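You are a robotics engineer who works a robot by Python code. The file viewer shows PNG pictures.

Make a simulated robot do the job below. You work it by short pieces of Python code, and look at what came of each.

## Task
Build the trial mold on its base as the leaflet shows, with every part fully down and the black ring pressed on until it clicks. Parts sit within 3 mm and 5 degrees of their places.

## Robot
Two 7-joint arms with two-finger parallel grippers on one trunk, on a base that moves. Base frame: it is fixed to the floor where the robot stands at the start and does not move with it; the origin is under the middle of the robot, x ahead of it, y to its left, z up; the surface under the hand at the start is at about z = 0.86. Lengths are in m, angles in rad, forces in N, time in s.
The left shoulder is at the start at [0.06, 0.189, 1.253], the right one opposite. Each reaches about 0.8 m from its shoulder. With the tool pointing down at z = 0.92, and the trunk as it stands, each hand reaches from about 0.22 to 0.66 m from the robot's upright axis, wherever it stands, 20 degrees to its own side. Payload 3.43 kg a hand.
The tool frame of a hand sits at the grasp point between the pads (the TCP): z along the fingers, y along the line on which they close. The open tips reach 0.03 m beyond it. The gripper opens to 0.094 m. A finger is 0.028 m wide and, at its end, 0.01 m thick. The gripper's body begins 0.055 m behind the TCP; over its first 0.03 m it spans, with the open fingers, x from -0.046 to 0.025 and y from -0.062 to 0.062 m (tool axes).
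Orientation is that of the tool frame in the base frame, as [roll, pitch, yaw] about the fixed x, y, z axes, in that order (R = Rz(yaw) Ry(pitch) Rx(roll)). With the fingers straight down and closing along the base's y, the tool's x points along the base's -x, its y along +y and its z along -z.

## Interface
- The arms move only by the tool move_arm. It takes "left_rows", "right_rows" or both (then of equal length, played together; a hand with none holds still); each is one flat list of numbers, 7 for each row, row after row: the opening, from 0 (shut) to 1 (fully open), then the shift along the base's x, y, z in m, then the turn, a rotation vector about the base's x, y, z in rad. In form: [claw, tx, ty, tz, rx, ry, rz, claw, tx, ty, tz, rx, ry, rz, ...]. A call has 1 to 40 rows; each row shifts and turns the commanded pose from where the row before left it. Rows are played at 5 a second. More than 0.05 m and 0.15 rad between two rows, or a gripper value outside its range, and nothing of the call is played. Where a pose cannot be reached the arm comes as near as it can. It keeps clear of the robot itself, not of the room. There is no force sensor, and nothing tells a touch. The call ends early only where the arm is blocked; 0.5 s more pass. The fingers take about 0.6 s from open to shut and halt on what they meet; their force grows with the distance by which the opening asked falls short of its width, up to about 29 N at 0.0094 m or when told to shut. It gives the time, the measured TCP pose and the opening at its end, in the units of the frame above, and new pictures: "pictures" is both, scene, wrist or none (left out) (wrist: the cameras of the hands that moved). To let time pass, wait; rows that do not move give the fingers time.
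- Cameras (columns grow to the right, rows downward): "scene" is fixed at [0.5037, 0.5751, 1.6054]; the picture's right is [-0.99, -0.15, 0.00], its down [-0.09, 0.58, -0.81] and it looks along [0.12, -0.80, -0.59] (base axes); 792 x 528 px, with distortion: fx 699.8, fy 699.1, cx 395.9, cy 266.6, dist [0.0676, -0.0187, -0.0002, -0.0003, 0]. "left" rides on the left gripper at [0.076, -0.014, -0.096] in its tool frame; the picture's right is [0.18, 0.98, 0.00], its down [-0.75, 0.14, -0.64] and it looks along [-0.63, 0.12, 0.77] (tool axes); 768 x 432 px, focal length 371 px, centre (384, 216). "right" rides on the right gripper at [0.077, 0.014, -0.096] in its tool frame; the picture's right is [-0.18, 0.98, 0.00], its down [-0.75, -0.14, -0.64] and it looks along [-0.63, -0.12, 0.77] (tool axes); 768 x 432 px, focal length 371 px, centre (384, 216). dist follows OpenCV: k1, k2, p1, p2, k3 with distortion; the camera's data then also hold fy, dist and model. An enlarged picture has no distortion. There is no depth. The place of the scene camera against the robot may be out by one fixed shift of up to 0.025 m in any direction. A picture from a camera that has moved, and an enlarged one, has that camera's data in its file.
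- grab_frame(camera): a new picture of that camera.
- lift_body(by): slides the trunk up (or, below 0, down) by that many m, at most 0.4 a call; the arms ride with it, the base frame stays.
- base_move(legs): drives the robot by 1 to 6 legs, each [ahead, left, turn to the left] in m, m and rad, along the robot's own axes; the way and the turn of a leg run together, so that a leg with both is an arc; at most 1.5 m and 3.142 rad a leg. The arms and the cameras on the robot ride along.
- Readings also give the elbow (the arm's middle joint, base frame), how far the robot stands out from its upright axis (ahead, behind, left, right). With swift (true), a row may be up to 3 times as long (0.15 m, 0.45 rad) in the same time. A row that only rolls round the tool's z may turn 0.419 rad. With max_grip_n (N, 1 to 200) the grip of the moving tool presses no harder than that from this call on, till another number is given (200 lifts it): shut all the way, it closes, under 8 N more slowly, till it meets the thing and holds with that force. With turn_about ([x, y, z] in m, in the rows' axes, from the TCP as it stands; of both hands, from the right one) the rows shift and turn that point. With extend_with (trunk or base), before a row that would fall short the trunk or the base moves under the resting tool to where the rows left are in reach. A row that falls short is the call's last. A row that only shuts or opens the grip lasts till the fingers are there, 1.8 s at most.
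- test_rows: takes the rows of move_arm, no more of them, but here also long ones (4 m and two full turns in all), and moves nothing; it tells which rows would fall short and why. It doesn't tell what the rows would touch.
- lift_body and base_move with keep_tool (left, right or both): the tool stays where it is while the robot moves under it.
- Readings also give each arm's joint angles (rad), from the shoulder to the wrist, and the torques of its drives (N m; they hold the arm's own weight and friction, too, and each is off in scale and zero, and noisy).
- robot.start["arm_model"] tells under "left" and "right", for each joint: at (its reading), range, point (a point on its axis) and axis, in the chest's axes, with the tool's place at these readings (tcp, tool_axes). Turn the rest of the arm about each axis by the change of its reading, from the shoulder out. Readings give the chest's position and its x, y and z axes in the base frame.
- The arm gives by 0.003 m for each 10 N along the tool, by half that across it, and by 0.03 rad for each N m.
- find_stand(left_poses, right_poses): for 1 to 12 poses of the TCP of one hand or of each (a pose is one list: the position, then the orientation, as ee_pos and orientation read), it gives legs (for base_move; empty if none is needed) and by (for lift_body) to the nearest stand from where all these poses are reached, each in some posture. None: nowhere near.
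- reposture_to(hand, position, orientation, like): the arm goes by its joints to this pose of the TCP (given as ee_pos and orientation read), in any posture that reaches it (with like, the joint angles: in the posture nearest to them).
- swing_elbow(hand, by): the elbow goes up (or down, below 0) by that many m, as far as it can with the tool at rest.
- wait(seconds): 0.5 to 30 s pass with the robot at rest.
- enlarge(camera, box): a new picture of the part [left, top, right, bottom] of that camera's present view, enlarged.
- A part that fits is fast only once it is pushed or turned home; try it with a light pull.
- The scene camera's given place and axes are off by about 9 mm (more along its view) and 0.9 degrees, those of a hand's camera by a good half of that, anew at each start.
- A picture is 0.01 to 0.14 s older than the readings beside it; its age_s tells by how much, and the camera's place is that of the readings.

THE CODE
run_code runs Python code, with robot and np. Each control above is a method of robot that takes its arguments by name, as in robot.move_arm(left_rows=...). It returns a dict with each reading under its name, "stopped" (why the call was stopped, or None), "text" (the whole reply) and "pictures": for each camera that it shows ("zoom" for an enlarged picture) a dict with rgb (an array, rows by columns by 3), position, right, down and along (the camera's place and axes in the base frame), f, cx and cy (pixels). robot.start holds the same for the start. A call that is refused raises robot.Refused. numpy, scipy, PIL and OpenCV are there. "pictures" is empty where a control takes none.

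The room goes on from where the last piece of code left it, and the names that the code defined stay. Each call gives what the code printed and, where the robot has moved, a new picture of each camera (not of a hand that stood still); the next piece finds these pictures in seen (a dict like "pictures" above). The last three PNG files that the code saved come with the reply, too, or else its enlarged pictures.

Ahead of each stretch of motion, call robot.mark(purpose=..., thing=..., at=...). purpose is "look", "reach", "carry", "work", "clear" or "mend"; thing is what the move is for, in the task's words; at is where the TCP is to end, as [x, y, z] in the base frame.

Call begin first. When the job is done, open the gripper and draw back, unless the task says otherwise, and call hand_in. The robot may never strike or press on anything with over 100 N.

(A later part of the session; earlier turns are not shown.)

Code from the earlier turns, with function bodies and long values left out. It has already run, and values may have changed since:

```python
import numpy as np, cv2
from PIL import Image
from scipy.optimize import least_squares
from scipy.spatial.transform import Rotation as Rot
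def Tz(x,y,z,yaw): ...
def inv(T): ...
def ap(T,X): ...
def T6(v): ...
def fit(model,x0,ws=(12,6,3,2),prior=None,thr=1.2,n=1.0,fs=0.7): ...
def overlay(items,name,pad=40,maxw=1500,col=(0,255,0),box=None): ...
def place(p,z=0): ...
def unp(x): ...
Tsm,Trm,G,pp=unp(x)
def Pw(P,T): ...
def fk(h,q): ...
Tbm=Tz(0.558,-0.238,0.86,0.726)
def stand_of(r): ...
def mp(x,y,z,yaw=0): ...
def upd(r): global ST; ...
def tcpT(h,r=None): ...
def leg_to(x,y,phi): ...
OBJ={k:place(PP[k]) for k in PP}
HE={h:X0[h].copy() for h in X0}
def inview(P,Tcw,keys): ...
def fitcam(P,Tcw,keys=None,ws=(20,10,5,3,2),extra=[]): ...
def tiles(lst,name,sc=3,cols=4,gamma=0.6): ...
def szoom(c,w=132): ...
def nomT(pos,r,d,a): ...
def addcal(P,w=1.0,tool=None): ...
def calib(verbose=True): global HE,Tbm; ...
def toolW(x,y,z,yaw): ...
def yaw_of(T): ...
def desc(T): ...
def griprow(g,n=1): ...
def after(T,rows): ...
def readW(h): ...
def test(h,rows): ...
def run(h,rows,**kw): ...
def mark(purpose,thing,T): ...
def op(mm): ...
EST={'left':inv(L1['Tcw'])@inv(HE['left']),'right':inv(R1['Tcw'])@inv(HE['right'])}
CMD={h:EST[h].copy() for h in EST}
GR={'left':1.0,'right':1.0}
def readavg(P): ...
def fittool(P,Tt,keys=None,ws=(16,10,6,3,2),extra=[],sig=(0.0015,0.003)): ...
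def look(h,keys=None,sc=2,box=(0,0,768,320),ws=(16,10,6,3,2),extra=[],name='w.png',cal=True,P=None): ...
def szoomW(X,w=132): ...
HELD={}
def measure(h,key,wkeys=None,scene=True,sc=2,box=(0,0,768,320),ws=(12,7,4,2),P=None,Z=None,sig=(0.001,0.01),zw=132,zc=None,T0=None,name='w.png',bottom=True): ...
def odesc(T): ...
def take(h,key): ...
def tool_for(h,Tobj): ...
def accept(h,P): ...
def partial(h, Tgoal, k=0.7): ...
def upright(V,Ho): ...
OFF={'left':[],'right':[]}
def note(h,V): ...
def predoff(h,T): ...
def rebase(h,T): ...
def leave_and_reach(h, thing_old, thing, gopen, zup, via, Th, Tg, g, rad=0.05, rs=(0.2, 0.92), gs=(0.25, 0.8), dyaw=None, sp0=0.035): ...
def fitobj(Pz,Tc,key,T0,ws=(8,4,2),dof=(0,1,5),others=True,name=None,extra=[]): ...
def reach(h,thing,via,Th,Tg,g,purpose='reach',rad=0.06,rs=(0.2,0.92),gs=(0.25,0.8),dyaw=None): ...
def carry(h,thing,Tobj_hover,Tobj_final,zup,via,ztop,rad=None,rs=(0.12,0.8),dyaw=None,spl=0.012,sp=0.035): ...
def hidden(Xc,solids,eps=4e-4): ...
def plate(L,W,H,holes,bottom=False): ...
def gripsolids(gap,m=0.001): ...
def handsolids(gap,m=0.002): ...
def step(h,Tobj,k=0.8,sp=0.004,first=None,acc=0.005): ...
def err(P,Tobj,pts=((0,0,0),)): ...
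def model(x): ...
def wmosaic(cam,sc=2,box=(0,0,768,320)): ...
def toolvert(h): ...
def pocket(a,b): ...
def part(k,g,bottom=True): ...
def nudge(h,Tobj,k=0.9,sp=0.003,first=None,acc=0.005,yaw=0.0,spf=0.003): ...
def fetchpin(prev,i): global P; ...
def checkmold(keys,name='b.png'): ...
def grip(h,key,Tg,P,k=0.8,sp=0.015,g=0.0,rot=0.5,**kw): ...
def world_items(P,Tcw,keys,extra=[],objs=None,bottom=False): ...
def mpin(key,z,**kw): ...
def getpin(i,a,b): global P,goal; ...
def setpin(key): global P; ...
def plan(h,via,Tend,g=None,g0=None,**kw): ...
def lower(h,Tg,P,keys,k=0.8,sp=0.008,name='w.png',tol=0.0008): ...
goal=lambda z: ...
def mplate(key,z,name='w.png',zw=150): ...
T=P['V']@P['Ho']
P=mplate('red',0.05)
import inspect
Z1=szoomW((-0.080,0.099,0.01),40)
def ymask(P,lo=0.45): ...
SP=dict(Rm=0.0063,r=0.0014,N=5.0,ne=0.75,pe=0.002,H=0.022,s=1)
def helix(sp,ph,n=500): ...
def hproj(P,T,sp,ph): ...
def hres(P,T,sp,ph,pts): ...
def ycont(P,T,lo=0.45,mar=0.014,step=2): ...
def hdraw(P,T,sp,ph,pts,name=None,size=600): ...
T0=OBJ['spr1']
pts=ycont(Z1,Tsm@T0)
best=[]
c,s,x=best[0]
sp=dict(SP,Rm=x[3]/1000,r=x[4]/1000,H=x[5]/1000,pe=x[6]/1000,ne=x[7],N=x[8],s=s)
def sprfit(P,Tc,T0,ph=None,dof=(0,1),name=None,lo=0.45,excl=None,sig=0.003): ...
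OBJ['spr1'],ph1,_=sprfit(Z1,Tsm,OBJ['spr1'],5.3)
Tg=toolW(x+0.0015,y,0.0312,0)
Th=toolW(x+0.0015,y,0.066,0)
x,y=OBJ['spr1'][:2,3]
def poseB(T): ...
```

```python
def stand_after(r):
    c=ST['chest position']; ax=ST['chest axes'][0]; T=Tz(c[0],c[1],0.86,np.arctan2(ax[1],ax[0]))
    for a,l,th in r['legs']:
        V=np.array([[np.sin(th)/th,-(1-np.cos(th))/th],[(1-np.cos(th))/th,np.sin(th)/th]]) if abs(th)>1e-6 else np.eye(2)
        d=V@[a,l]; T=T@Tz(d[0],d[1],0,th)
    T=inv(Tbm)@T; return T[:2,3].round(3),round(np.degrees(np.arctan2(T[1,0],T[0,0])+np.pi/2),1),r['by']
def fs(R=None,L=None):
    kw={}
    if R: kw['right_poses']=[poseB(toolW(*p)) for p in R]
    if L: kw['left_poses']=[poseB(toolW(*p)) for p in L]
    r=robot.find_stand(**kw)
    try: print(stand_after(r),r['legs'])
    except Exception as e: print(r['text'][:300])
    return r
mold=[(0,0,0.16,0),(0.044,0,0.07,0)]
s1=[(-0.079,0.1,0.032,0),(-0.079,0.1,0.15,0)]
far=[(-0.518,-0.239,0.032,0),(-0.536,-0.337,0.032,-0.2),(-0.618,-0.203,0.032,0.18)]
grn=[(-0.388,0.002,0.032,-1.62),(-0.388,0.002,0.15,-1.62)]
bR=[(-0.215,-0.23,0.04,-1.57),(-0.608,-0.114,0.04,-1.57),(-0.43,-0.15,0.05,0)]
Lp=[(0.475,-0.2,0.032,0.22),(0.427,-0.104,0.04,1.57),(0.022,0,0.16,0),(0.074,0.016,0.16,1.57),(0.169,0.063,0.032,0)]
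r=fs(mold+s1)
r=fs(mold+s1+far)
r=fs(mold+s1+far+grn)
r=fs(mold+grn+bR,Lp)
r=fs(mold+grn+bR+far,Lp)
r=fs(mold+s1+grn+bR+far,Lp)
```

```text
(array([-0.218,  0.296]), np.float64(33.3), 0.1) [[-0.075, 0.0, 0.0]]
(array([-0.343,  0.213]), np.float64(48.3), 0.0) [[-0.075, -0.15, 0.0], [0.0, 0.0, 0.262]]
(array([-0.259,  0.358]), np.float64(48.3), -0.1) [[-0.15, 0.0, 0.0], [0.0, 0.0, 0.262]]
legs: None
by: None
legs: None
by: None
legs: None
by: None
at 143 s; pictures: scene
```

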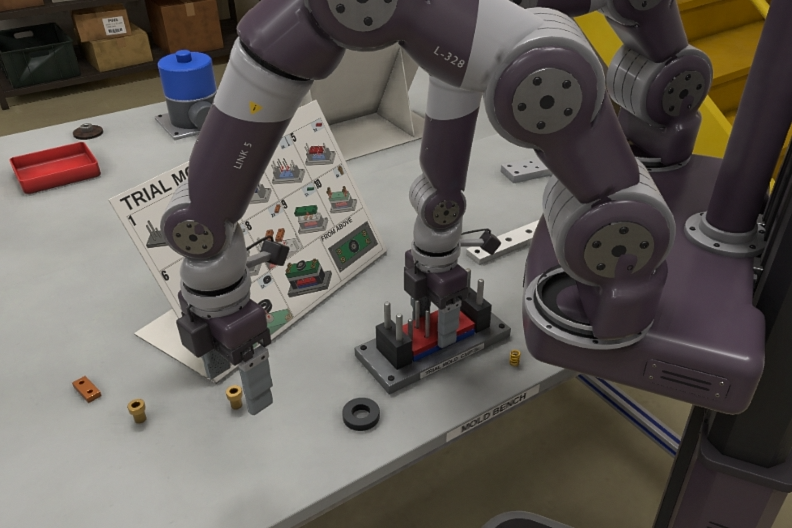

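```python
def Snow():
    c=ST['chest position']; ax=ST['chest axes'][0]; return inv(Tbm)@Tz(c[0],c[1],Tbm[2,3],np.arctan2(ax[1],ax[0]))
S0=Snow(); print(S0[:3,3],np.degrees(np.arctan2(S0[1,0],S0[0,0])+np.pi/2))
print(robot.start['arm_model']['right'])
def rowsto(T0,Ts,g=0.5):
    rows=[]
    for T in Ts:
        A=Tbm@T0; B=Tbm@T
        rows.append(np.r_[g,B[:3,3]-A[:3,3],Rot.from_matrix(B[:3,:3]@A[:3,:3].T).as_rotvec()]); T0=T
    return np.array(rows)
def trows(h,Ts):
    r=robot.test_rows(**{h+'_rows':[float(v) for v in rowsto(CMD[h],Ts).ravel()]}); return r
# envelope in the robot's own axes
hd=np.arctan2(S0[1,0],S0[0,0])
def rel(a,l,z,yawrel):
    p=ap(S0,[(a,l,0)])[0]; return toolW(p[0],p[1],z,hd+np.pi/2+yawrel)
r=trows('right',[rel(0.35,-0.2,0.15,-0.3),rel(0.8,-0.2,0.032,-0.3)]); print(r['text'][:500], r.keys())
```

```text
[-0.1764  0.2331  0.    ] 33.33615275040145
{'at': [1.04999, 0.34453, 0.35081, 1.87536, -0.00017, 0.5709, -1.04999], 'range': [[-2.25147, 2.25147], [-0.31416, 2.70526], [-0.45379, 1.65806], [0.03491, 2.56563], [-2.86234, 2.86234], [-2.00713, 0.95993], [-3.00197, 3.00197]], 'point': [[0.059, -0.1878, -0.0994], [0.0589, -0.1877, 0.0006], [0.0854, -0.2341, 0.1501], [0.1492, -0.3453, 0.25], [0.187, -0.4113, 0.196], [0.2366, -0.4976, 0.0413], [0.2367, -0.4977, -0.0287]], 'axis': [[0.0009, -0.0009, -1.0], [0.8674, 0.4976, 0.0003], [0.8674, 0.4976, 0.0003], [0.8674, 0.4976, 0.0003], [0.2696, -0.4694, -0.8408], [0.8673, 0.4977, 0.0003], [0.0008, -0.0008, -1.0]], 'slides': [False, False, False, False, False, False, False], 'tcp': [0.2368, -0.4978, -0.1637], 'tool_axes': [[-1.0, -0.0001, -0.0008], [-0.0001, 1.0, -0.0008], [0.0008, -0.0008, -1.0]]}
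right hand would fall short: row 2 (row 2: joint 6 at its end (1 is at the shoulder); short by 0.183 m and 0.0 rad; no clear posture reaches the last pose from here; it does with the base 0.2 m ahead and 0.0 to the left and the trunk moved by -0.15; with extend_with the robot looks for a place from which the rows are in reach) dict_keys(['stopped', 'text', 'right hand would fall short', 'pictures'])
at 143 s; pictures: scene
```

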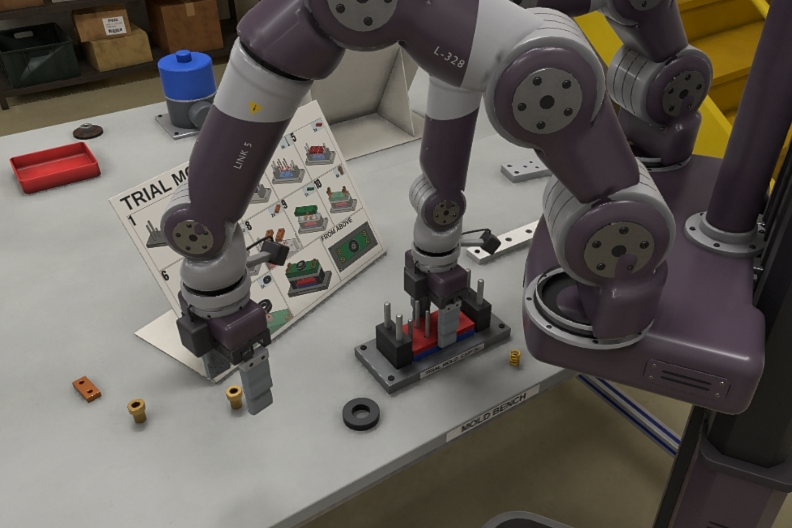

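```python
def Sof(x,y,phi): return Tz(x,y,0,np.radians(phi)-np.pi/2)
def emul(h,S,seq,dz=0.0,first=None):
    E=Snow()@inv(S); Ts=[E@toolW(x,y,z-dz,yaw) for x,y,z,yaw in seq]
    if first is not None: Ts=[first]+Ts
    tx=trows(h,Ts)['text']; return 'ok' if tx.startswith('every') else tx[:150]
up=CMD['right'].copy(); up[2,3]+=0.1
seq1=[(-0.079,0.1,0.16,0),(-0.079,0.1,0.032,0),(-0.079,0.1,0.16,0),(-0.044,0,0.16,0),(-0.044,0,0.07,0),(-0.044,0,0.16,0),(-0.2,-0.15,0.16,0),(-0.518,-0.239,0.1,0),(-0.518,-0.239,0.032,0),(-0.2,-0.15,0.16,0),(0.044,0,0.16,0)]
seq2=[(0.044,0,0.16,0),(-0.2,-0.16,0.16,0),(-0.536,-0.337,0.1,-0.2),(-0.536,-0.337,0.03,-0.2),(-0.2,-0.16,0.16,0),(0,0,0.17,0),(-0.2,-0.16,0.16,0),(-0.618,-0.203,0.1,0.18),(-0.618,-0.203,0.03,0.18)]
for d in (0.03,0.045,0.06,0.075):
    S=S0@Tz(-d,0,0,0); print(d,S[:2,3].round(3)); print('  ',emul('right',S,seq1,first=up)); print('  ',emul('right',S,seq2,first=up))
```

```text
0.03 [-0.193  0.258]
   right hand would fall short: row 2, 3, 4, 5 (row 2: the arm would meet the robot's body; short by 0.049 m and 0.0 rad; another posture of the arm reac
   ok
0.045 [-0.201  0.271]
   right hand would fall short: row 2, 3, 4 (row 2: the arm would meet the robot's body; short by 0.034 m and 0.0 rad; another posture of the arm reaches
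   ok
0.06 [-0.209  0.283]
   right hand would fall short: row 2, 3, 4 (row 2: the arm would meet the robot's body; short by 0.019 m and 0.0 rad; another posture of the arm reaches
   ok
0.075 [-0.218  0.296]
   right hand would fall short: row 2, 3, 4 (row 2: the arm would meet the robot's body; short by 0.003 m and 0.0 rad; another posture of the arm reaches
   ok
at 143 s; pictures: scene
```

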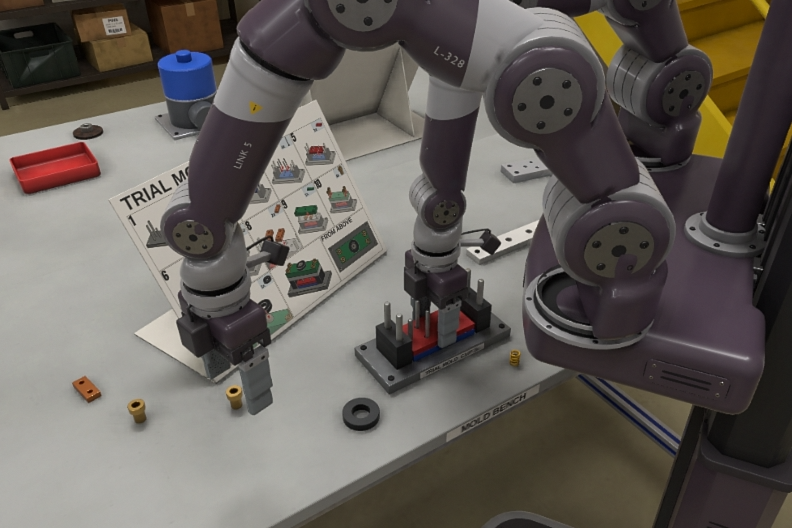

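```python
for d in (0.085,0.095,0.11):
    S=S0@Tz(-d,0,0,0); print(d,S[:2,3].round(3),emul('right',S,seq1,first=up),emul('right',S,seq2,first=up))
seqL=[(0.4,-0.05,0.15,0.22),(0.475,-0.2,0.08,0.22),(0.475,-0.2,0.03,0.22),(0.3,-0.05,0.15,0.1),(0.022,0,0.16,0),(0.022,0,0.11,0)]
seqG=[(-0.25,-0.1,0.17,-0.5),(-0.388,0.002,0.1,-1.62),(-0.388,0.002,0.03,-1.62),(-0.388,0.002,0.16,-1.62),(-0.2,-0.05,0.17,-0.8),(0,0,0.17,0),(0,0,0.11,0)]
seqG2=[(-0.25,-0.1,0.17,0.5),(-0.388,0.002,0.1,1.52),(-0.388,0.002,0.03,1.52),(-0.388,0.002,0.16,1.52),(-0.2,-0.05,0.17,0.8),(0,0,0.17,0),(0,0,0.11,0)]
seqB=[(-0.2,-0.1,0.17,0.8),(-0.608,-0.114,0.1,1.57),(-0.608,-0.114,0.04,1.57),(-0.2,-0.1,0.17,1.57),(-0.074,0.016,0.175,1.57),(-0.074,0.016,0.12,1.57)]
seqRl=[(0.2,0,0.17,0),(0.169,0.063,0.17,0),(0.169,0.063,0.03,0),(0.169,0.063,0.17,0),(0,0,0.18,0)]
seqRr=[(0,0,0.18,0),(0.169,0.063,0.17,0),(0.169,0.063,0.03,0),(0.169,0.063,0.17,0),(0,0,0.18,0)]
for c in [(-0.06,0.27,0),(-0.03,0.28,0),(0,0.28,10),(0,0.30,0),(0.02,0.30,10),(-0.05,0.27,-10)]:
    S=Sof(*c); print(c, 'shL',ap(S,[(0.059,0.188,0)])[0,:2].round(3),'shR',ap(S,[(0.059,-0.188,0)])[0,:2].round(3))
    print('   orL',emul('left',S,seqL)[:110]); print('   grn',emul('right',S,seqG,first=up)[:110],'|',emul('right',S,seqG2,first=up)[:110]); print('   buR',emul('right',S,seqB,first=up)[:110]); print('   ring',emul('left',S,seqRl)[:110],'|',emul('right',S,seqRr,first=up)[:110])
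```

```text
0.085 [-0.223  0.304] ok ok
0.095 [-0.229  0.312] ok ok
0.11 [-0.237  0.325] ok ok
(-0.06, 0.27, 0) shL [0.128 0.211] shR [-0.248  0.211]
   orL left hand would fall short: row 5, 6 (row 5: the arm would meet the other arm; short by 0.078 m and 0.035 rad;
   grn ok | ok
   buR right hand would fall short: row 3, 4, 5 (row 3: joint 3, 7 at its end (1 is at the shoulder); short by 0.234 
   ring left hand would fall short: row 2, 3, 4, 5 (row 2: the arm would meet the robot's body; short by 0.006 m and 0 | right hand would fall short: row 3, 4, 5 (row 3: the arm would meet the other arm; short by 0.015 m and 0.0 ra
(-0.03, 0.28, 0) shL [0.158 0.221] shR [-0.218  0.221]
   orL left hand would fall short: row 5, 6 (row 5: the arm would meet the other arm; short by 0.103 m and 0.035 rad;
   grn ok | right hand would fall short: row 5, 6 (row 5: joint 4 at its end (1 is at the shoulder); short by 0.028 m and 
   buR right hand would fall short: row 3, 4, 5 (row 3: joint 7 at its end (1 is at the shoulder); short by 0.265 m a
   ring left hand would fall short: row 5 (row 5: the arm would meet the other arm; short by 0.119 m and 0.0 rad; no c | ok
(0, 0.28, 10) shL [0.195 0.255] shR [-0.175  0.189]
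   orL left hand would fall short: row 5, 6 (row 5: the arm would meet the other arm; short by 0.166 m and 0.052 rad;
   grn ok | right hand would fall short: row 5, 6 (row 5: the arm can't take that pose from this posture; short by 0.04 m 
   buR right hand would fall short: row 3, 4, 5 (row 3: joint 7 at its end (1 is at the shoulder); short by 0.299 m a
   ring left hand would fall short: row 1, 2, 3, 4, 5 (row 1: the arm would meet the other arm; short by 0.005 m and 0 | ok
(0, 0.3, 0) shL [0.188 0.241] shR [-0.188  0.241]
   orL left hand would fall short: row 5, 6 (row 5: the arm would meet the other arm; short by 0.106 m and 0.035 rad;
   grn ok | right hand would fall short: row 3, 5, 6 (row 3: joint 7 at its end (1 is at the shoulder); short by 0.089 m a
   buR right hand would fall short: row 3, 4, 5 (row 3: joint 7 at its end (1 is at the shoulder); short by 0.266 m a
   ring left hand would fall short: row 5 (row 5: the arm would meet the other arm; short by 0.155 m and 0.0 rad; no c | ok
(0.02, 0.3, 10) shL [0.215 0.275] shR [-0.155  0.209]
   orL left hand would fall short: row 5, 6 (row 5: the arm would meet the other arm; short by 0.136 m and 0.052 rad;
   grn ok | right hand would fall short: row 3, 5, 6 (row 3: joint 7 at its end (1 is at the shoulder); short by 0.106 m a
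   buR right hand would fall short: row 3, 4, 5, 6 (row 3: joint 7 at its end (1 is at the shoulder); short by 0.281 
   ring left hand would fall short: row 1, 2, 3, 4, 5 (row 1: the arm would meet the other arm; short by 0.016 m and 0 | ok
(-0.05, 0.27, -10) shL [0.125 0.179] shR [-0.245  0.245]
   orL left hand would fall short: row 5, 6 (row 5: the arm would meet the other arm; short by 0.038 m and 0.017 rad;
   grn ok | right hand would fall short: row 5, 6 (row 5: joint 4 at its end (1 is at the shoulder); short by 0.034 m and 
   buR right hand would fall short: row 3, 4, 5 (row 3: joint 7 at its end (1 is at the shoulder); short by 0.229 m a
   ring left hand would fall short: row 3, 4, 5 (row 3: the arm would meet the robot's body; short by 0.109 m and 0.0  | right hand would fall short: row 3, 4, 5, 6 (row 3: the arm would meet the robot's body; short by 0.098 m and
at 143 s; pictures: scene
```

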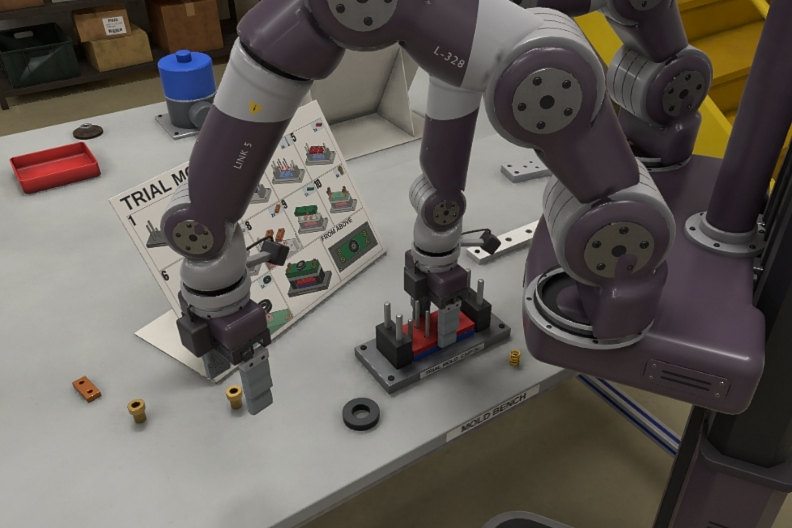

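```python
def basego(legs):
    R0={h:readW(h) for h in('left','right')}; Sa=Snow()
    r=robot.base_move(legs=legs); upd(r); print(r['stopped'],r['text'][:200] if r['stopped'] else '')
    Sb=Snow(); D=Sb@inv(Sa); print('stand',Sb[:2,3].round(4),np.degrees(np.arctan2(Sb[1,0],Sb[0,0])+np.pi/2).round(2))
    for h in('left','right'):
        Dh=readW(h)@inv(R0[h]); print(h,'reading vs. chest shift',((Dh@R0[h])[:3,3]-(D@R0[h])[:3,3]).round(4))
        CMD[h]=D@CMD[h]; EST[h]=D@EST[h]; dy=np.arctan2(D[1,0],D[0,0])
        OFF[h]=[(ap(D,[o[0]])[0],o[1]+dy,np.r_[D[:3,:3]@o[2][:3],D[:3,:3]@o[2][3:]],o[3]) for o in OFF[h]]
    return r
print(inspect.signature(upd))
e=EST['right'][:3,3]
mark('clear','red plate',toolW(e[0],e[1],0.165,0))
Te=EST['right'].copy(); Te[2,3]=0.165
rows=plan('right',[],Te,g=op(70),g0=op(70),speeds=[0.035])
tx=test('right',rows); print(tx); assert tx.startswith('every row')
run('right',griprow(op(70))); run('right',rows)
x,y=OBJ['spr1'][:2,3]; Tg=toolW(x+0.0015,y,0.0312,0); Th=toolW(x+0.0015,y,0.066,0)
mark('reach','yellow spring',Tg)
basego([[-0.095,0.0,0.0]])
print(desc(EST['right']),desc(readW('right')))
```

```text
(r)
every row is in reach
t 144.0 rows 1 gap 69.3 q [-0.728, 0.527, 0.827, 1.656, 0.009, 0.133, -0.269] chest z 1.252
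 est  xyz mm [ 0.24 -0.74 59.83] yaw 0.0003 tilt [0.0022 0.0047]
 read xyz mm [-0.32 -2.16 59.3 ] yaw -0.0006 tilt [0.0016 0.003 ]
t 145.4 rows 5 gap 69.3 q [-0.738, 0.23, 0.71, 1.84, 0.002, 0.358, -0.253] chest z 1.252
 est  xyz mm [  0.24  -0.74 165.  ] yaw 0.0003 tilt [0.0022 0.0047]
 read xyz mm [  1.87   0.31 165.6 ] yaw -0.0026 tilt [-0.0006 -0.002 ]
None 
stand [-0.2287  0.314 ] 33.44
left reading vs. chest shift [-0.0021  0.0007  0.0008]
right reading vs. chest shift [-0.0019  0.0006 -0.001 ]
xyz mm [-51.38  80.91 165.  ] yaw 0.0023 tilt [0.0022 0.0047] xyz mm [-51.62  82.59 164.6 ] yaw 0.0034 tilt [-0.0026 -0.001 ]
at 147 s; pictures: scene, right, left
```

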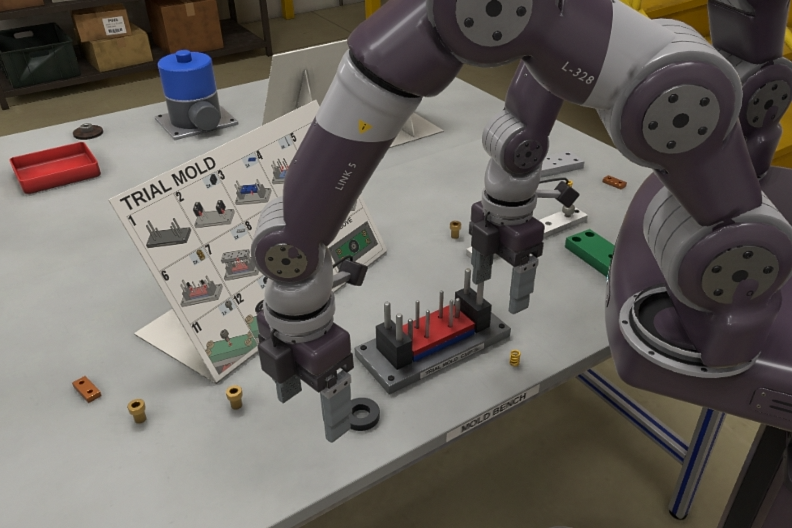

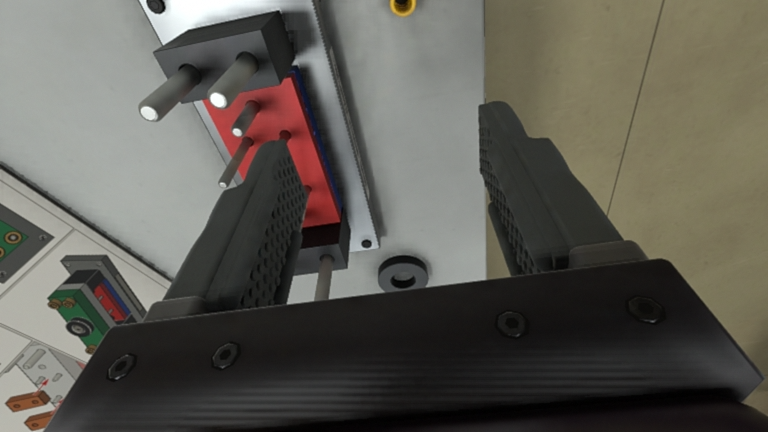

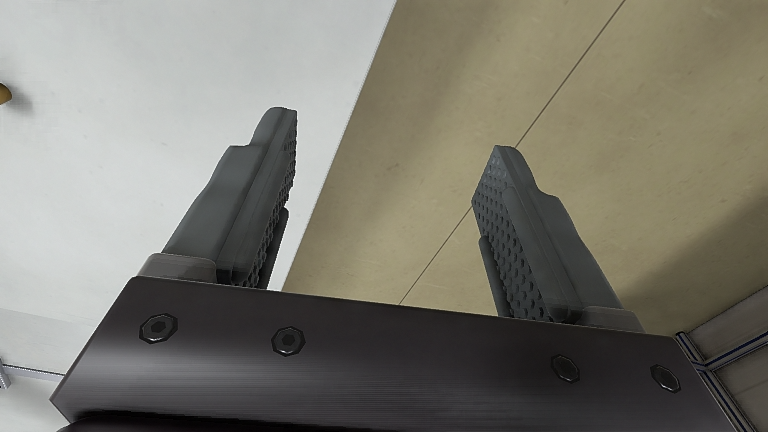

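```python
WK=['base','blkR','blkL','red','blue','bench']
P=look('right',keys=WK,cal=False); note('right',P['V']); accept('right',P)
reach('right','yellow spring',[(x+0.0015,y,0.14)],Th,Tg,op(34),rad=0.02,gs=(0.0,0.7))
P=look('right',keys=WK,cal=False); note('right',P['V'])
T,ph1,im=sprfit(P,P['Tcw'],OBJ['spr1'],ph1,name='z.png'); print(odesc(T))
```

```text
Traceback (most recent call last):
  File "code83", line 2, in <module>
    P=look('right',keys=WK,cal=False); note('right',P['V']); accept('right',P)
  File "code21", line 15, in look
    V,it=fittool(P,readavg(P),keys,ws,extra); P['V']=V; P['Tcw']=inv(V@HE[h])
         ~~~~~~~^^^^^^^^^^^^^^^^^^^^^^^^^^^^
  File "code21", line 6, in fittool
    h=P['cam']; keys=inview(P,inv(Tt@HE[h]),keys or list(OBJ))
                     ~~~~~~^^^^^^^^^^^^^^^^^^^^^^^^^^^^^^^^^^^
  File "code16", line 17, in inview
    T=Tcw@OBJ[k]; X,_,_=sample(pr,inv(T)[:3,3],0.5); C=ap(T,X); u=pix(P,C)
          ~~~^^^
KeyError: 'bench'
at 147 s; pictures: 638_zoom.png, 639_zoom.png, 640_zoom.png
```

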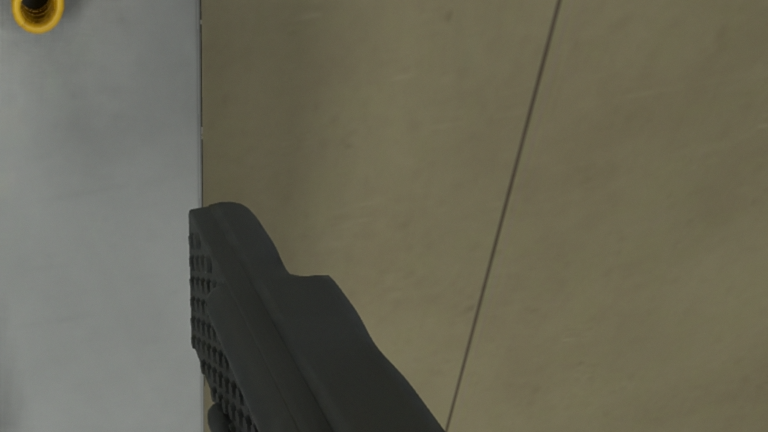

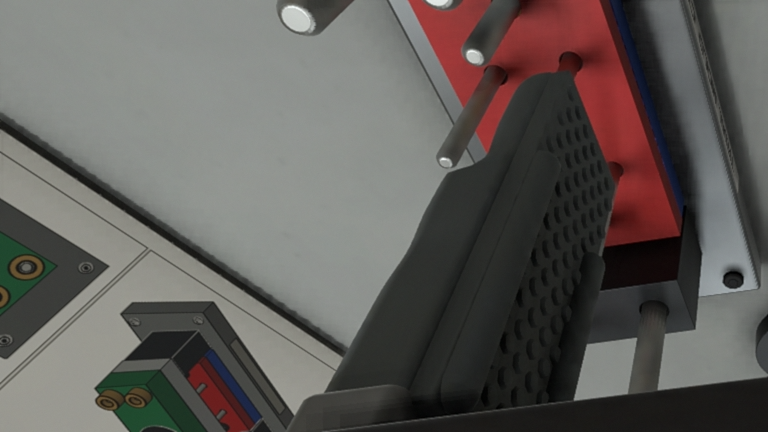

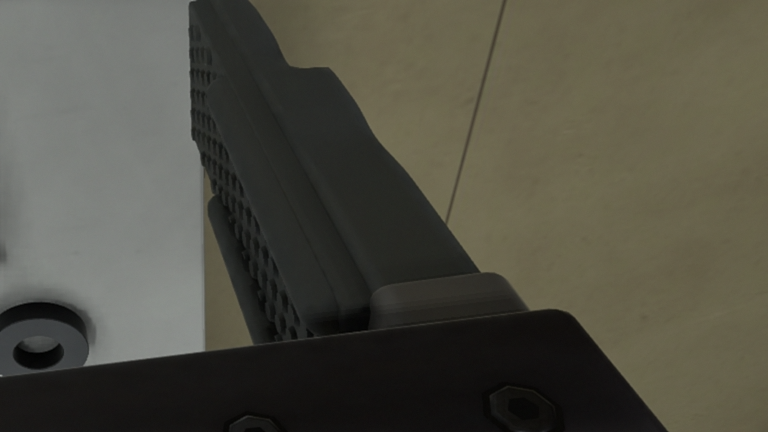

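```python
WK=['base','blkR','blkL','red','blue']
P=look('right',keys=WK,cal=False); note('right',P['V']); accept('right',P)
assert np.linalg.norm(P['V'][:3,3]-readW('right')[:3,3])<0.005
reach('right','yellow spring',[(x+0.0015,y,0.14)],Th,Tg,op(34),rad=0.02,gs=(0.0,0.7))
P=look('right',keys=WK,cal=False); note('right',P['V'])
T,ph1,im=sprfit(P,P['Tcw'],OBJ['spr1'],ph1,name='z.png'); print(odesc(T))
```

```text
['base', 'blkR', 'blkL', 'red', 'blue'] dx [-1.   0.  -1.  -1.   0.4 -0.7] n 487 med 0.85 inl 0.74 sd [0.09 0.14 0.16 0.87 0.72 0.62]
 rd2  xyz mm [-51.9   83.83 165.14] yaw 0.0016 tilt [-0.0015 -0.0009]
 vis  xyz mm [-50.9   83.88 166.18] yaw 0.0023 tilt [-0.0004 -0.0005]
 off  [0.8 4.7 3.1 1.3 1.7 2.7]
every row is in reach
t 148.5 rows 6 gap 34.2 q [-0.782, 0.447, 0.883, 1.747, -0.054, 0.061, -0.152] chest z 1.2517
 est  xyz mm [-77.03 101.93  66.64] yaw 0.0027 tilt [-0.0034 -0.002 ]
 read xyz mm [-74.38  99.43  66.1 ] yaw 0.0004 tilt [-0.0046 -0.003 ]
['base', 'blkR', 'red', 'blue'] dx [-0.5  0.8  0.3  2.3  4.4  0.7] n 213 med 0.66 inl 0.73 sd [0.14 0.11 0.16 0.83 1.16 1.04]
 rd2  xyz mm [-74.52  99.68  66.05] yaw 0.0004 tilt [-0.0037 -0.0038]
 vis  xyz mm [-74.02 100.47  65.74] yaw -0.0002 tilt [-0.006   0.0005]
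 off  [ 3.8  3.2  2.2 -1.2  4.2 -0.3]
spring dx [-0.05  0.52] ph 5.46 n 78 med 0.10 inl 0.92
xyz mm [-79.43 100.4    0.  ] yaw 0.0000 lean [0. 0.]
at 149 s; pictures: scene, right, w.png, z.png
```

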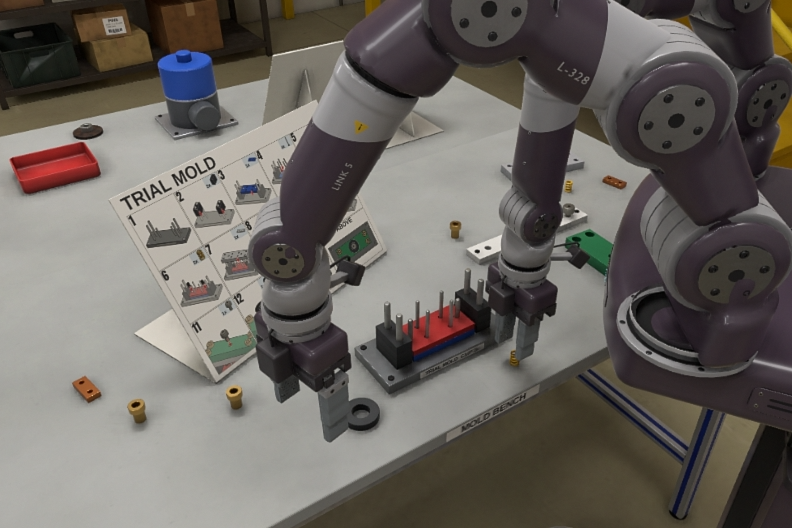

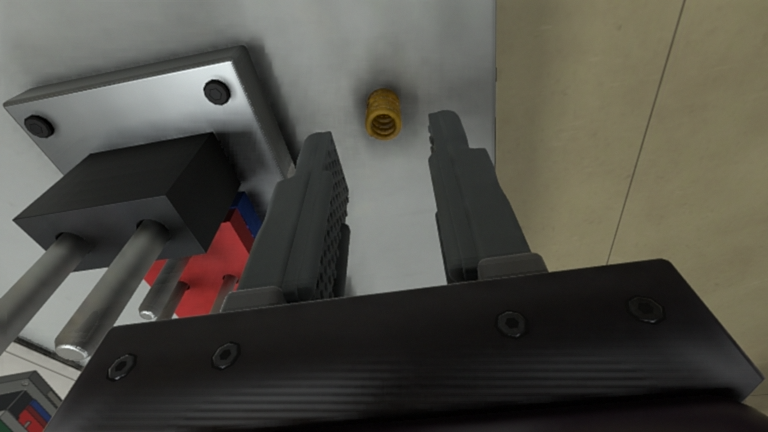

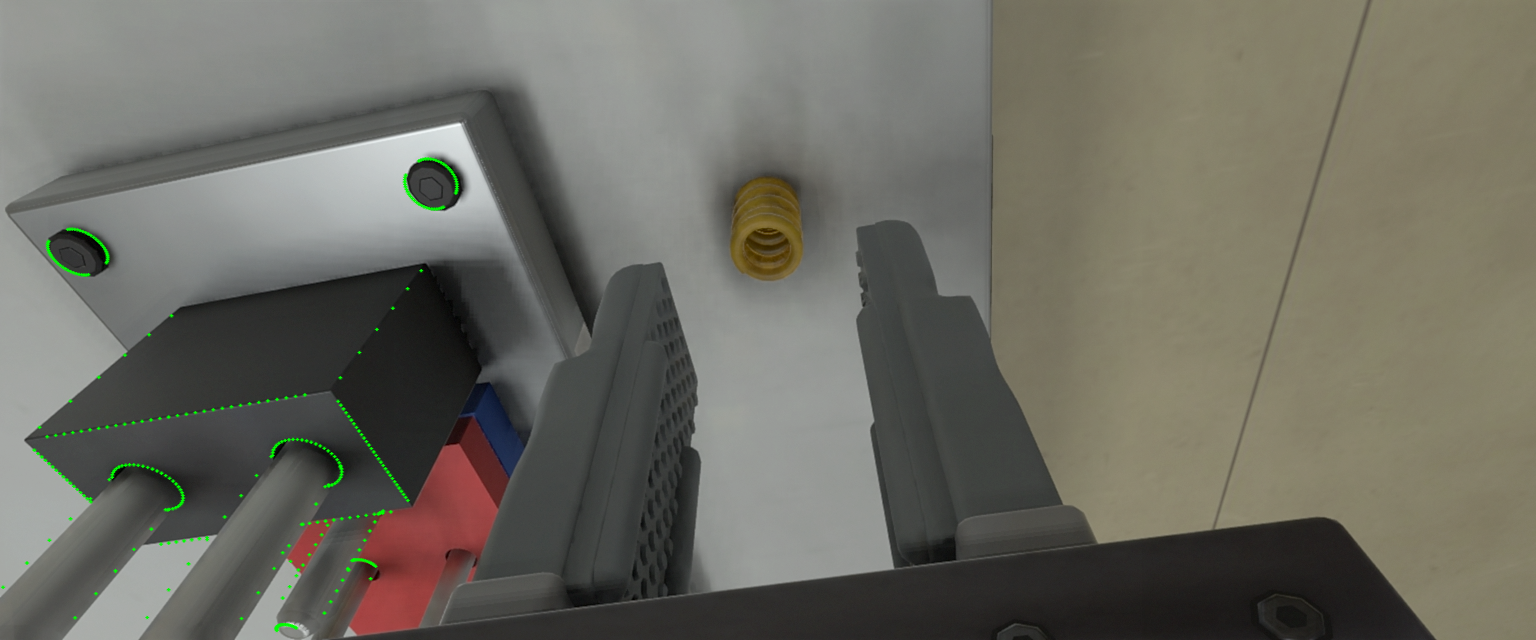

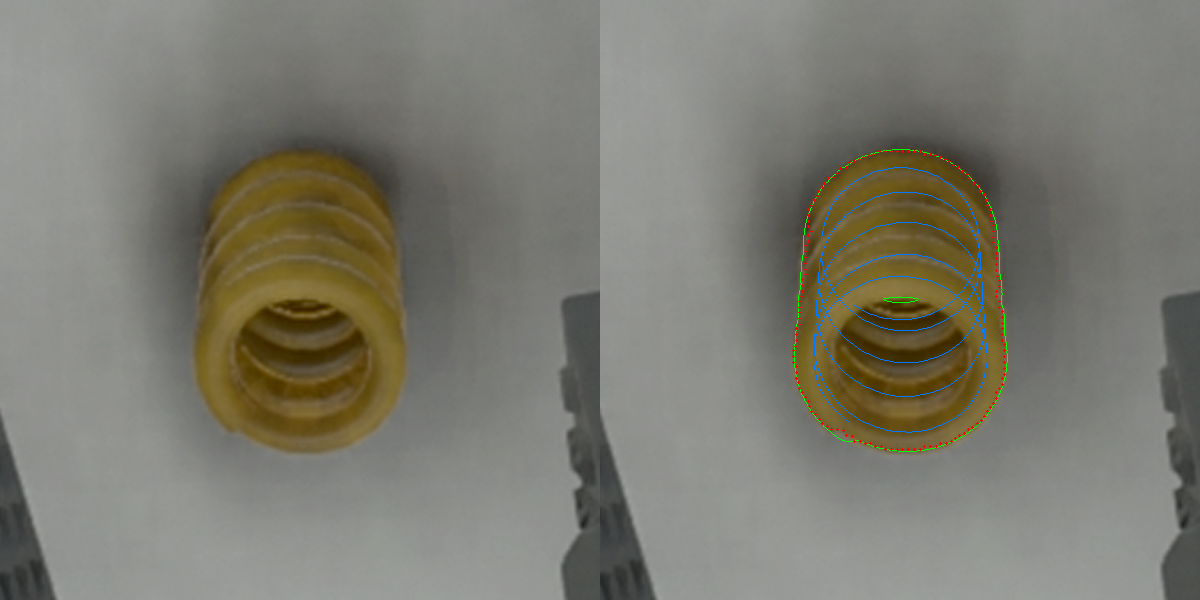

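```python
OBJ['spr1']=T; x,y=T[:2,3]; Tg=toolW(x+0.0015,y,0.034,0)
grip('right','spr1',Tg,P,k=0.9,sp=0.012)
def mspr(h,ph,keys=None,dof=(0,1),name='z.png'):
    P=wmosaic(h,2,(0,0,768,320)); Ho=HELD[h][1]
    ex=[(inv(HE[h])@Ho,s) for s in part('spr1',G)[1]]
    P=look(h,keys=keys or WK,extra=ex,cal=False,P=P); note(h,P['V'])
    Q=wmosaic(h,4,(290,70,482,178)) 
    Ho,ph,im=sprfit(Q,inv(HE[h]),Ho,ph,dof=dof,name=name); P['Ho']=Ho; P['ph']=ph; P['Q']=Q
    print(' part',odesc(P['V']@Ho),' in hand',(Ho[:3,3]*1000).round(2)); return P
P=mspr('right',ph1)
```

```text
t 150.2 rows 5 gap 13.7 q [-0.784, 0.471, 1.038, 1.585, -0.079, 0.044, -0.126] chest z 1.2518
 est  xyz mm [-77.54 100.4   34.  ] yaw -0.0001 tilt [-0.003   0.0003]
 read xyz mm [-78.61 100.38  36.  ] yaw 0.0004 tilt [-0.0046 -0.001 ]
['base', 'blkR', 'red', 'blue'] dx [-0.8 -0.3  1.3  2.1  3.1 -2.5] n 89 med 0.36 inl 0.87 sd [0.13 0.1  0.13 1.32 1.42 1.28]
 rd2  xyz mm [-78.72 101.54  35.  ] yaw 0.0004 tilt [-0.0032 -0.0016]
 vis  xyz mm [-77.95 101.2   33.7 ] yaw 0.0029 tilt [-0.0053  0.0015]
 off  [ 3.4  4.   1.9 -3.5  5.4  2.8]
spring dx [ 0.9  -0.48] ph 4.55 n 501 med 0.55 inl 0.27
 part xyz mm [-78.6  100.53  -2.29] yaw 0.0029 lean [0.0015 0.0053]  in hand [ 0.6  -0.48 36.  ]
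at 150 s; pictures: scene, right, w.png, z.png
```

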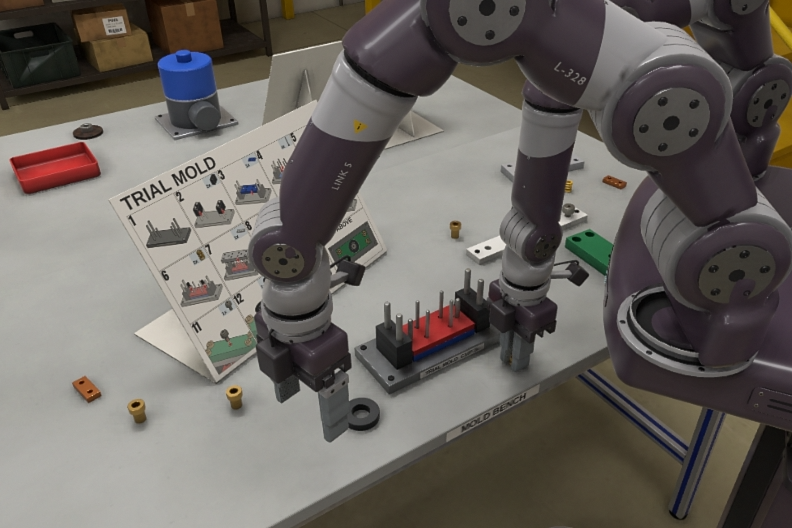

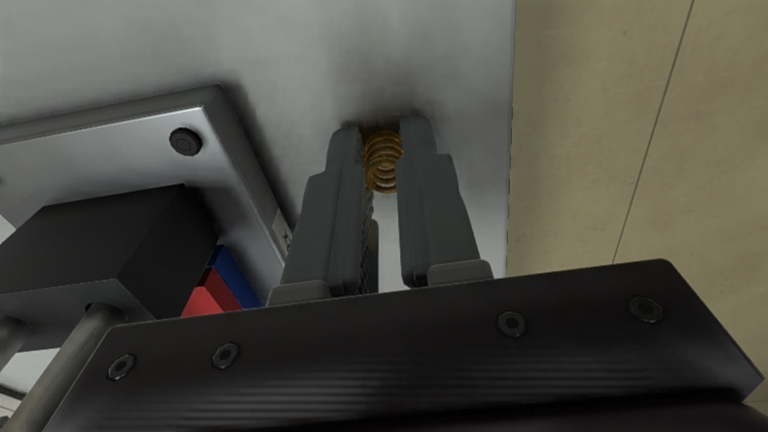

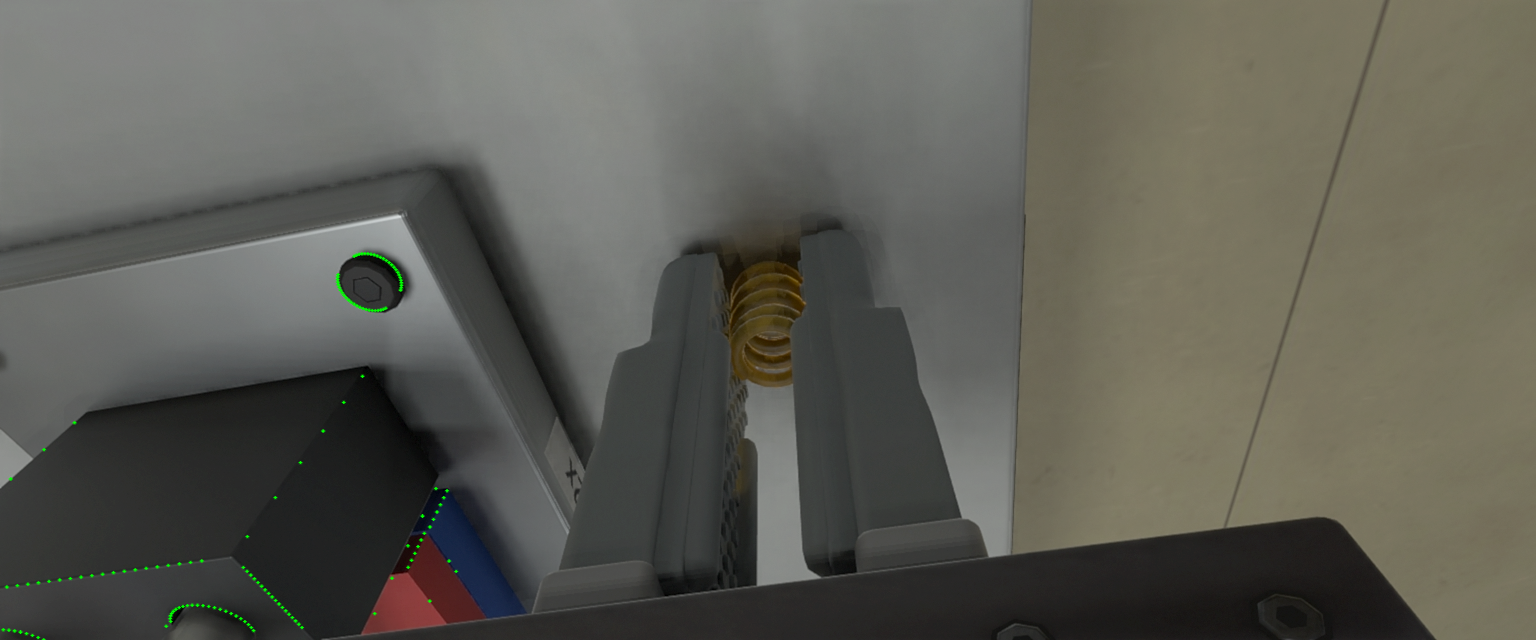

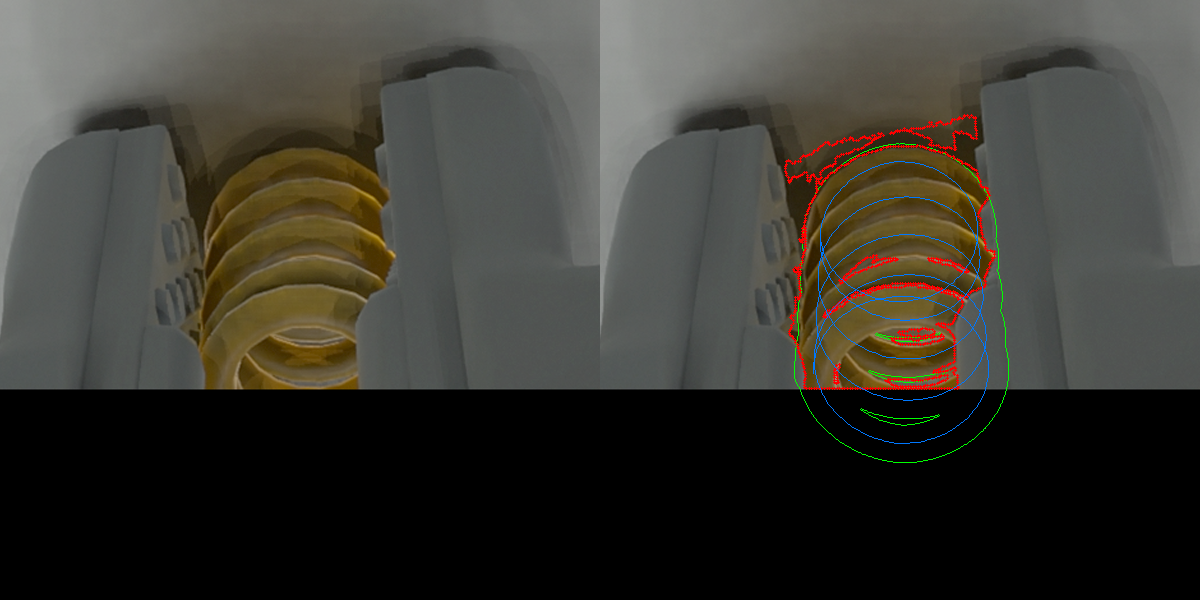

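```python
def tube(Tc,ph,n=260,outer=False):
    o=inv(Tc)[:3,3]; c=helix(SP,ph,n); t=np.gradient(c,axis=0); v=c-o; v/=np.linalg.norm(v,axis=1)[:,None]
    nn=np.cross(t,v); nn/=np.linalg.norm(nn,axis=1)[:,None]; pr=[]; cc=helix(SP,ph,900)-o; L2=(cc**2).sum(1)
    for sg in (1,-1):
        s=c+sg*SP['r']*nn; d=s-o; L=np.linalg.norm(d,axis=1); d/=L[:,None]; a=d@cc.T; q=np.sqrt(np.maximum(L2[None]-a**2,0))
        hid=((q<SP['r']*0.97)&((a<L[:,None]) if not outer else True)).any(1)
        for i in range(3,n-4):
            if not(hid[i] or hid[i+1]): pr.append(('s',tuple(s[i]),tuple(s[i+1]),1))
    return pr
def tubefit(Q,Tc,T0,ph,dof=(0,1),ex=[],ws=(14,8,4,3),name='z.png',outer=False,sig=0.002):
    for it in range(2):
        pr=tube(Tc@T0,ph,outer=outer)
        def model(x):
            v=np.zeros(6); v[list(dof)]=x; return [(Q,Tc@T0@T6(v),pr,ex)]
        sg=np.array([sig if d<3 else 0.02 for d in dof])
        x,info=fit(model,np.zeros(len(dof)),ws=ws if it==0 else ws[-2:],prior=lambda x:x/sg); v=np.zeros(6); v[list(dof)]=x; it_=model(x); T0=T0@T6(v)
        print('tube dx',(x*1000).round(2),'n',info['n'],'med %.2f inl %.2f'%(info['med'],info['inl']),'sd',(info['sd']*1000).round(2))
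    if name: overlay(it_,name,maxw=700)
    return T0
Q=wmosaic('right',4,(290,105,482,213))
Ho=HELD['right'][1].copy(); Ho[:3,3]=[0.0015,0,0.0345]
gs=[(inv(HE['right']),s) for s in gripsolids(Q['gap'])]
for dof,outer in (((0,1),True),((0,1),False),((0,1,2),False),((0,1,2,3,4),False)):
    H1=tubefit(Q,inv(HE['right']),Ho,5.35,dof=dof,ex=gs,outer=outer,name='z%d.png'%(len(dof)+outer*5)); print((H1[:3,3]*1000).round(2),odesc(P['V']@H1))
```

```text
tube dx [ 0.91 -0.52] n 72 med 0.88 inl 0.64 sd [0.02 0.05]
tube dx [-0. -0.] n 72 med 0.89 inl 0.67 sd [0.02 0.05]
[ 0.59 -0.53 34.5 ] xyz mm [-78.59 100.49  -0.79] yaw 0.0029 lean [0.0015 0.0053]
tube dx [ 0.61 -0.23] n 148 med 1.05 inl 0.65 sd [0.02 0.02]
tube dx [-0.01  0.01] n 148 med 1.01 inl 0.67 sd [0.02 0.02]
[ 0.9  -0.22 34.5 ] xyz mm [-78.9  100.79  -0.79] yaw 0.0029 lean [0.0015 0.0053]
tube dx [-0.53  0.08  2.  ] n 148 med 0.48 inl 0.80 sd [0.12 0.04 0.2 ]
tube dx [-0.02  0.01  0.04] n 148 med 0.51 inl 0.80 sd [0.12 0.04 0.2 ]
[ 2.05  0.09 32.47] xyz mm [-80.05 101.12   1.24] yaw 0.0029 lean [0.0015 0.0053]
tube dx [ -1.51   0.23   4.21  -9.68 -15.64] n 148 med 0.48 inl 0.80 sd [0.12 0.06 0.22 3.03 2.02]
tube dx [-0.03  0.01  0.07 -0.17 -0.25] n 144 med 0.47 inl 0.81 sd [0.12 0.06 0.23 2.99 2.02]
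[ 3.04  0.23 30.22] xyz mm [-81.03 101.27   3.49] yaw 0.0031 lean [-0.0144  0.0151]
at 150 s; pictures: z2.png, z3.png, z5.png
```

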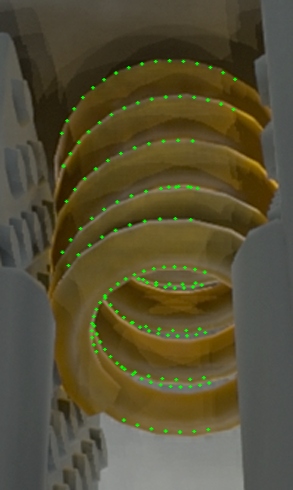

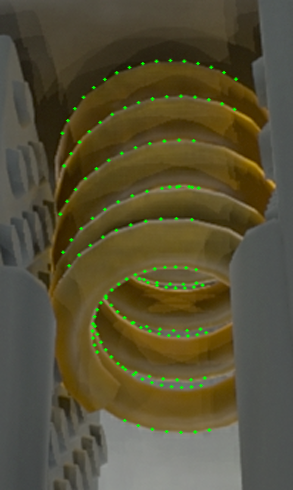

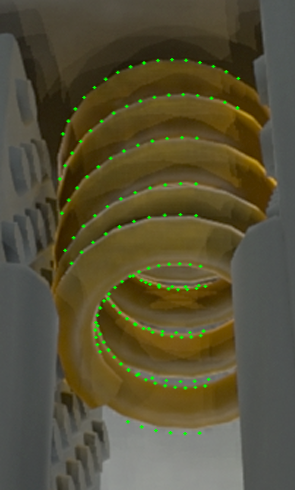

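```python
Ho=HELD['right'][1].copy(); Ho[:3,3]=[0.00145,-0.00005,0.0335]; HELD['right']=('spr1',Ho); toolvert('right')
EST['right']=P['V'].copy()
def mspr(h,ph,keys=None,dof=(0,1),name='z.png',scene=True):
    P=wmosaic(h,2,(0,0,768,320)); Ho=HELD[h][1]
    ex=[(inv(HE[h])@Ho,s) for s in part('spr1',G)[1]]
    P=look(h,keys=keys or WK,extra=ex,cal=False,P=P); note(h,P['V'])
    Q=wmosaic(h,4,(290,105,482,213)); gs=[(inv(HE[h]),s) for s in gripsolids(Q['gap'])]
    Ho=tubefit(Q,inv(HE[h]),Ho,ph,dof=dof,ex=gs,name=name); P['Ho']=Ho; P['Q']=Q
    print(' part',odesc(P['V']@Ho),' in hand',(Ho[:3,3]*1000).round(2))
    if scene: Image.fromarray((255*(szoomW((P['V']@Ho)[:3,3],70)['rgb']/255.)**0.7).astype(np.uint8)).save('b.png')
    return P
goal=lambda z:Tz(-0.044,0,z,0)
carry('right','yellow spring',goal(0.097),goal(0.040),0.09,[(-0.05,0.075,0.14)],0.14,rad=[0.04,0.03,0.008],sp=0.035)
P=mspr('right',5.35); accept('right',P)
```

```text
every row is in reach
t 152.4 rows 9 gap 13.7 q [-0.518, 0.356, 0.798, 1.597, -0.007, 0.386, -0.464] chest z 1.2518
 est  xyz mm [-39.18   1.16 129.87] yaw 0.0029 tilt [-0.0071  0.002 ]
 read xyz mm [-39.64  -2.19 129.5 ] yaw 0.0004 tilt [-0.0046 -0.001 ]
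['base', 'blkR', 'blkL', 'red', 'blue'] dx [ 0.3  0.  -0.1 -3.6  1.2  0. ] n 297 med 1.03 inl 0.65 sd [0.05 0.06 0.13 0.87 0.73 0.78]
 rd2  xyz mm [-39.84  -0.8  130.33] yaw 0.0012 tilt [-0.0047 -0.0018]
 vis  xyz mm [-40.17  -0.76 130.45] yaw 0.0012 tilt [-0.0011 -0.0006]
 off  [2.4 2.1 2.5 2.5 2.8 1.1]
tube dx [ 0.06 -0.07] n 149 med 1.05 inl 0.60 sd [0.02 0.03]
tube dx [-0. -0.] n 150 med 1.04 inl 0.61 sd [0.02 0.03]
 part xyz mm [-41.54  -0.92  96.95] yaw 0.0012 lean [-0.0006  0.0011]  in hand [ 1.39 -0.12 33.5 ]
at 152 s; pictures: scene, right, w.png, z.png, b.png
```

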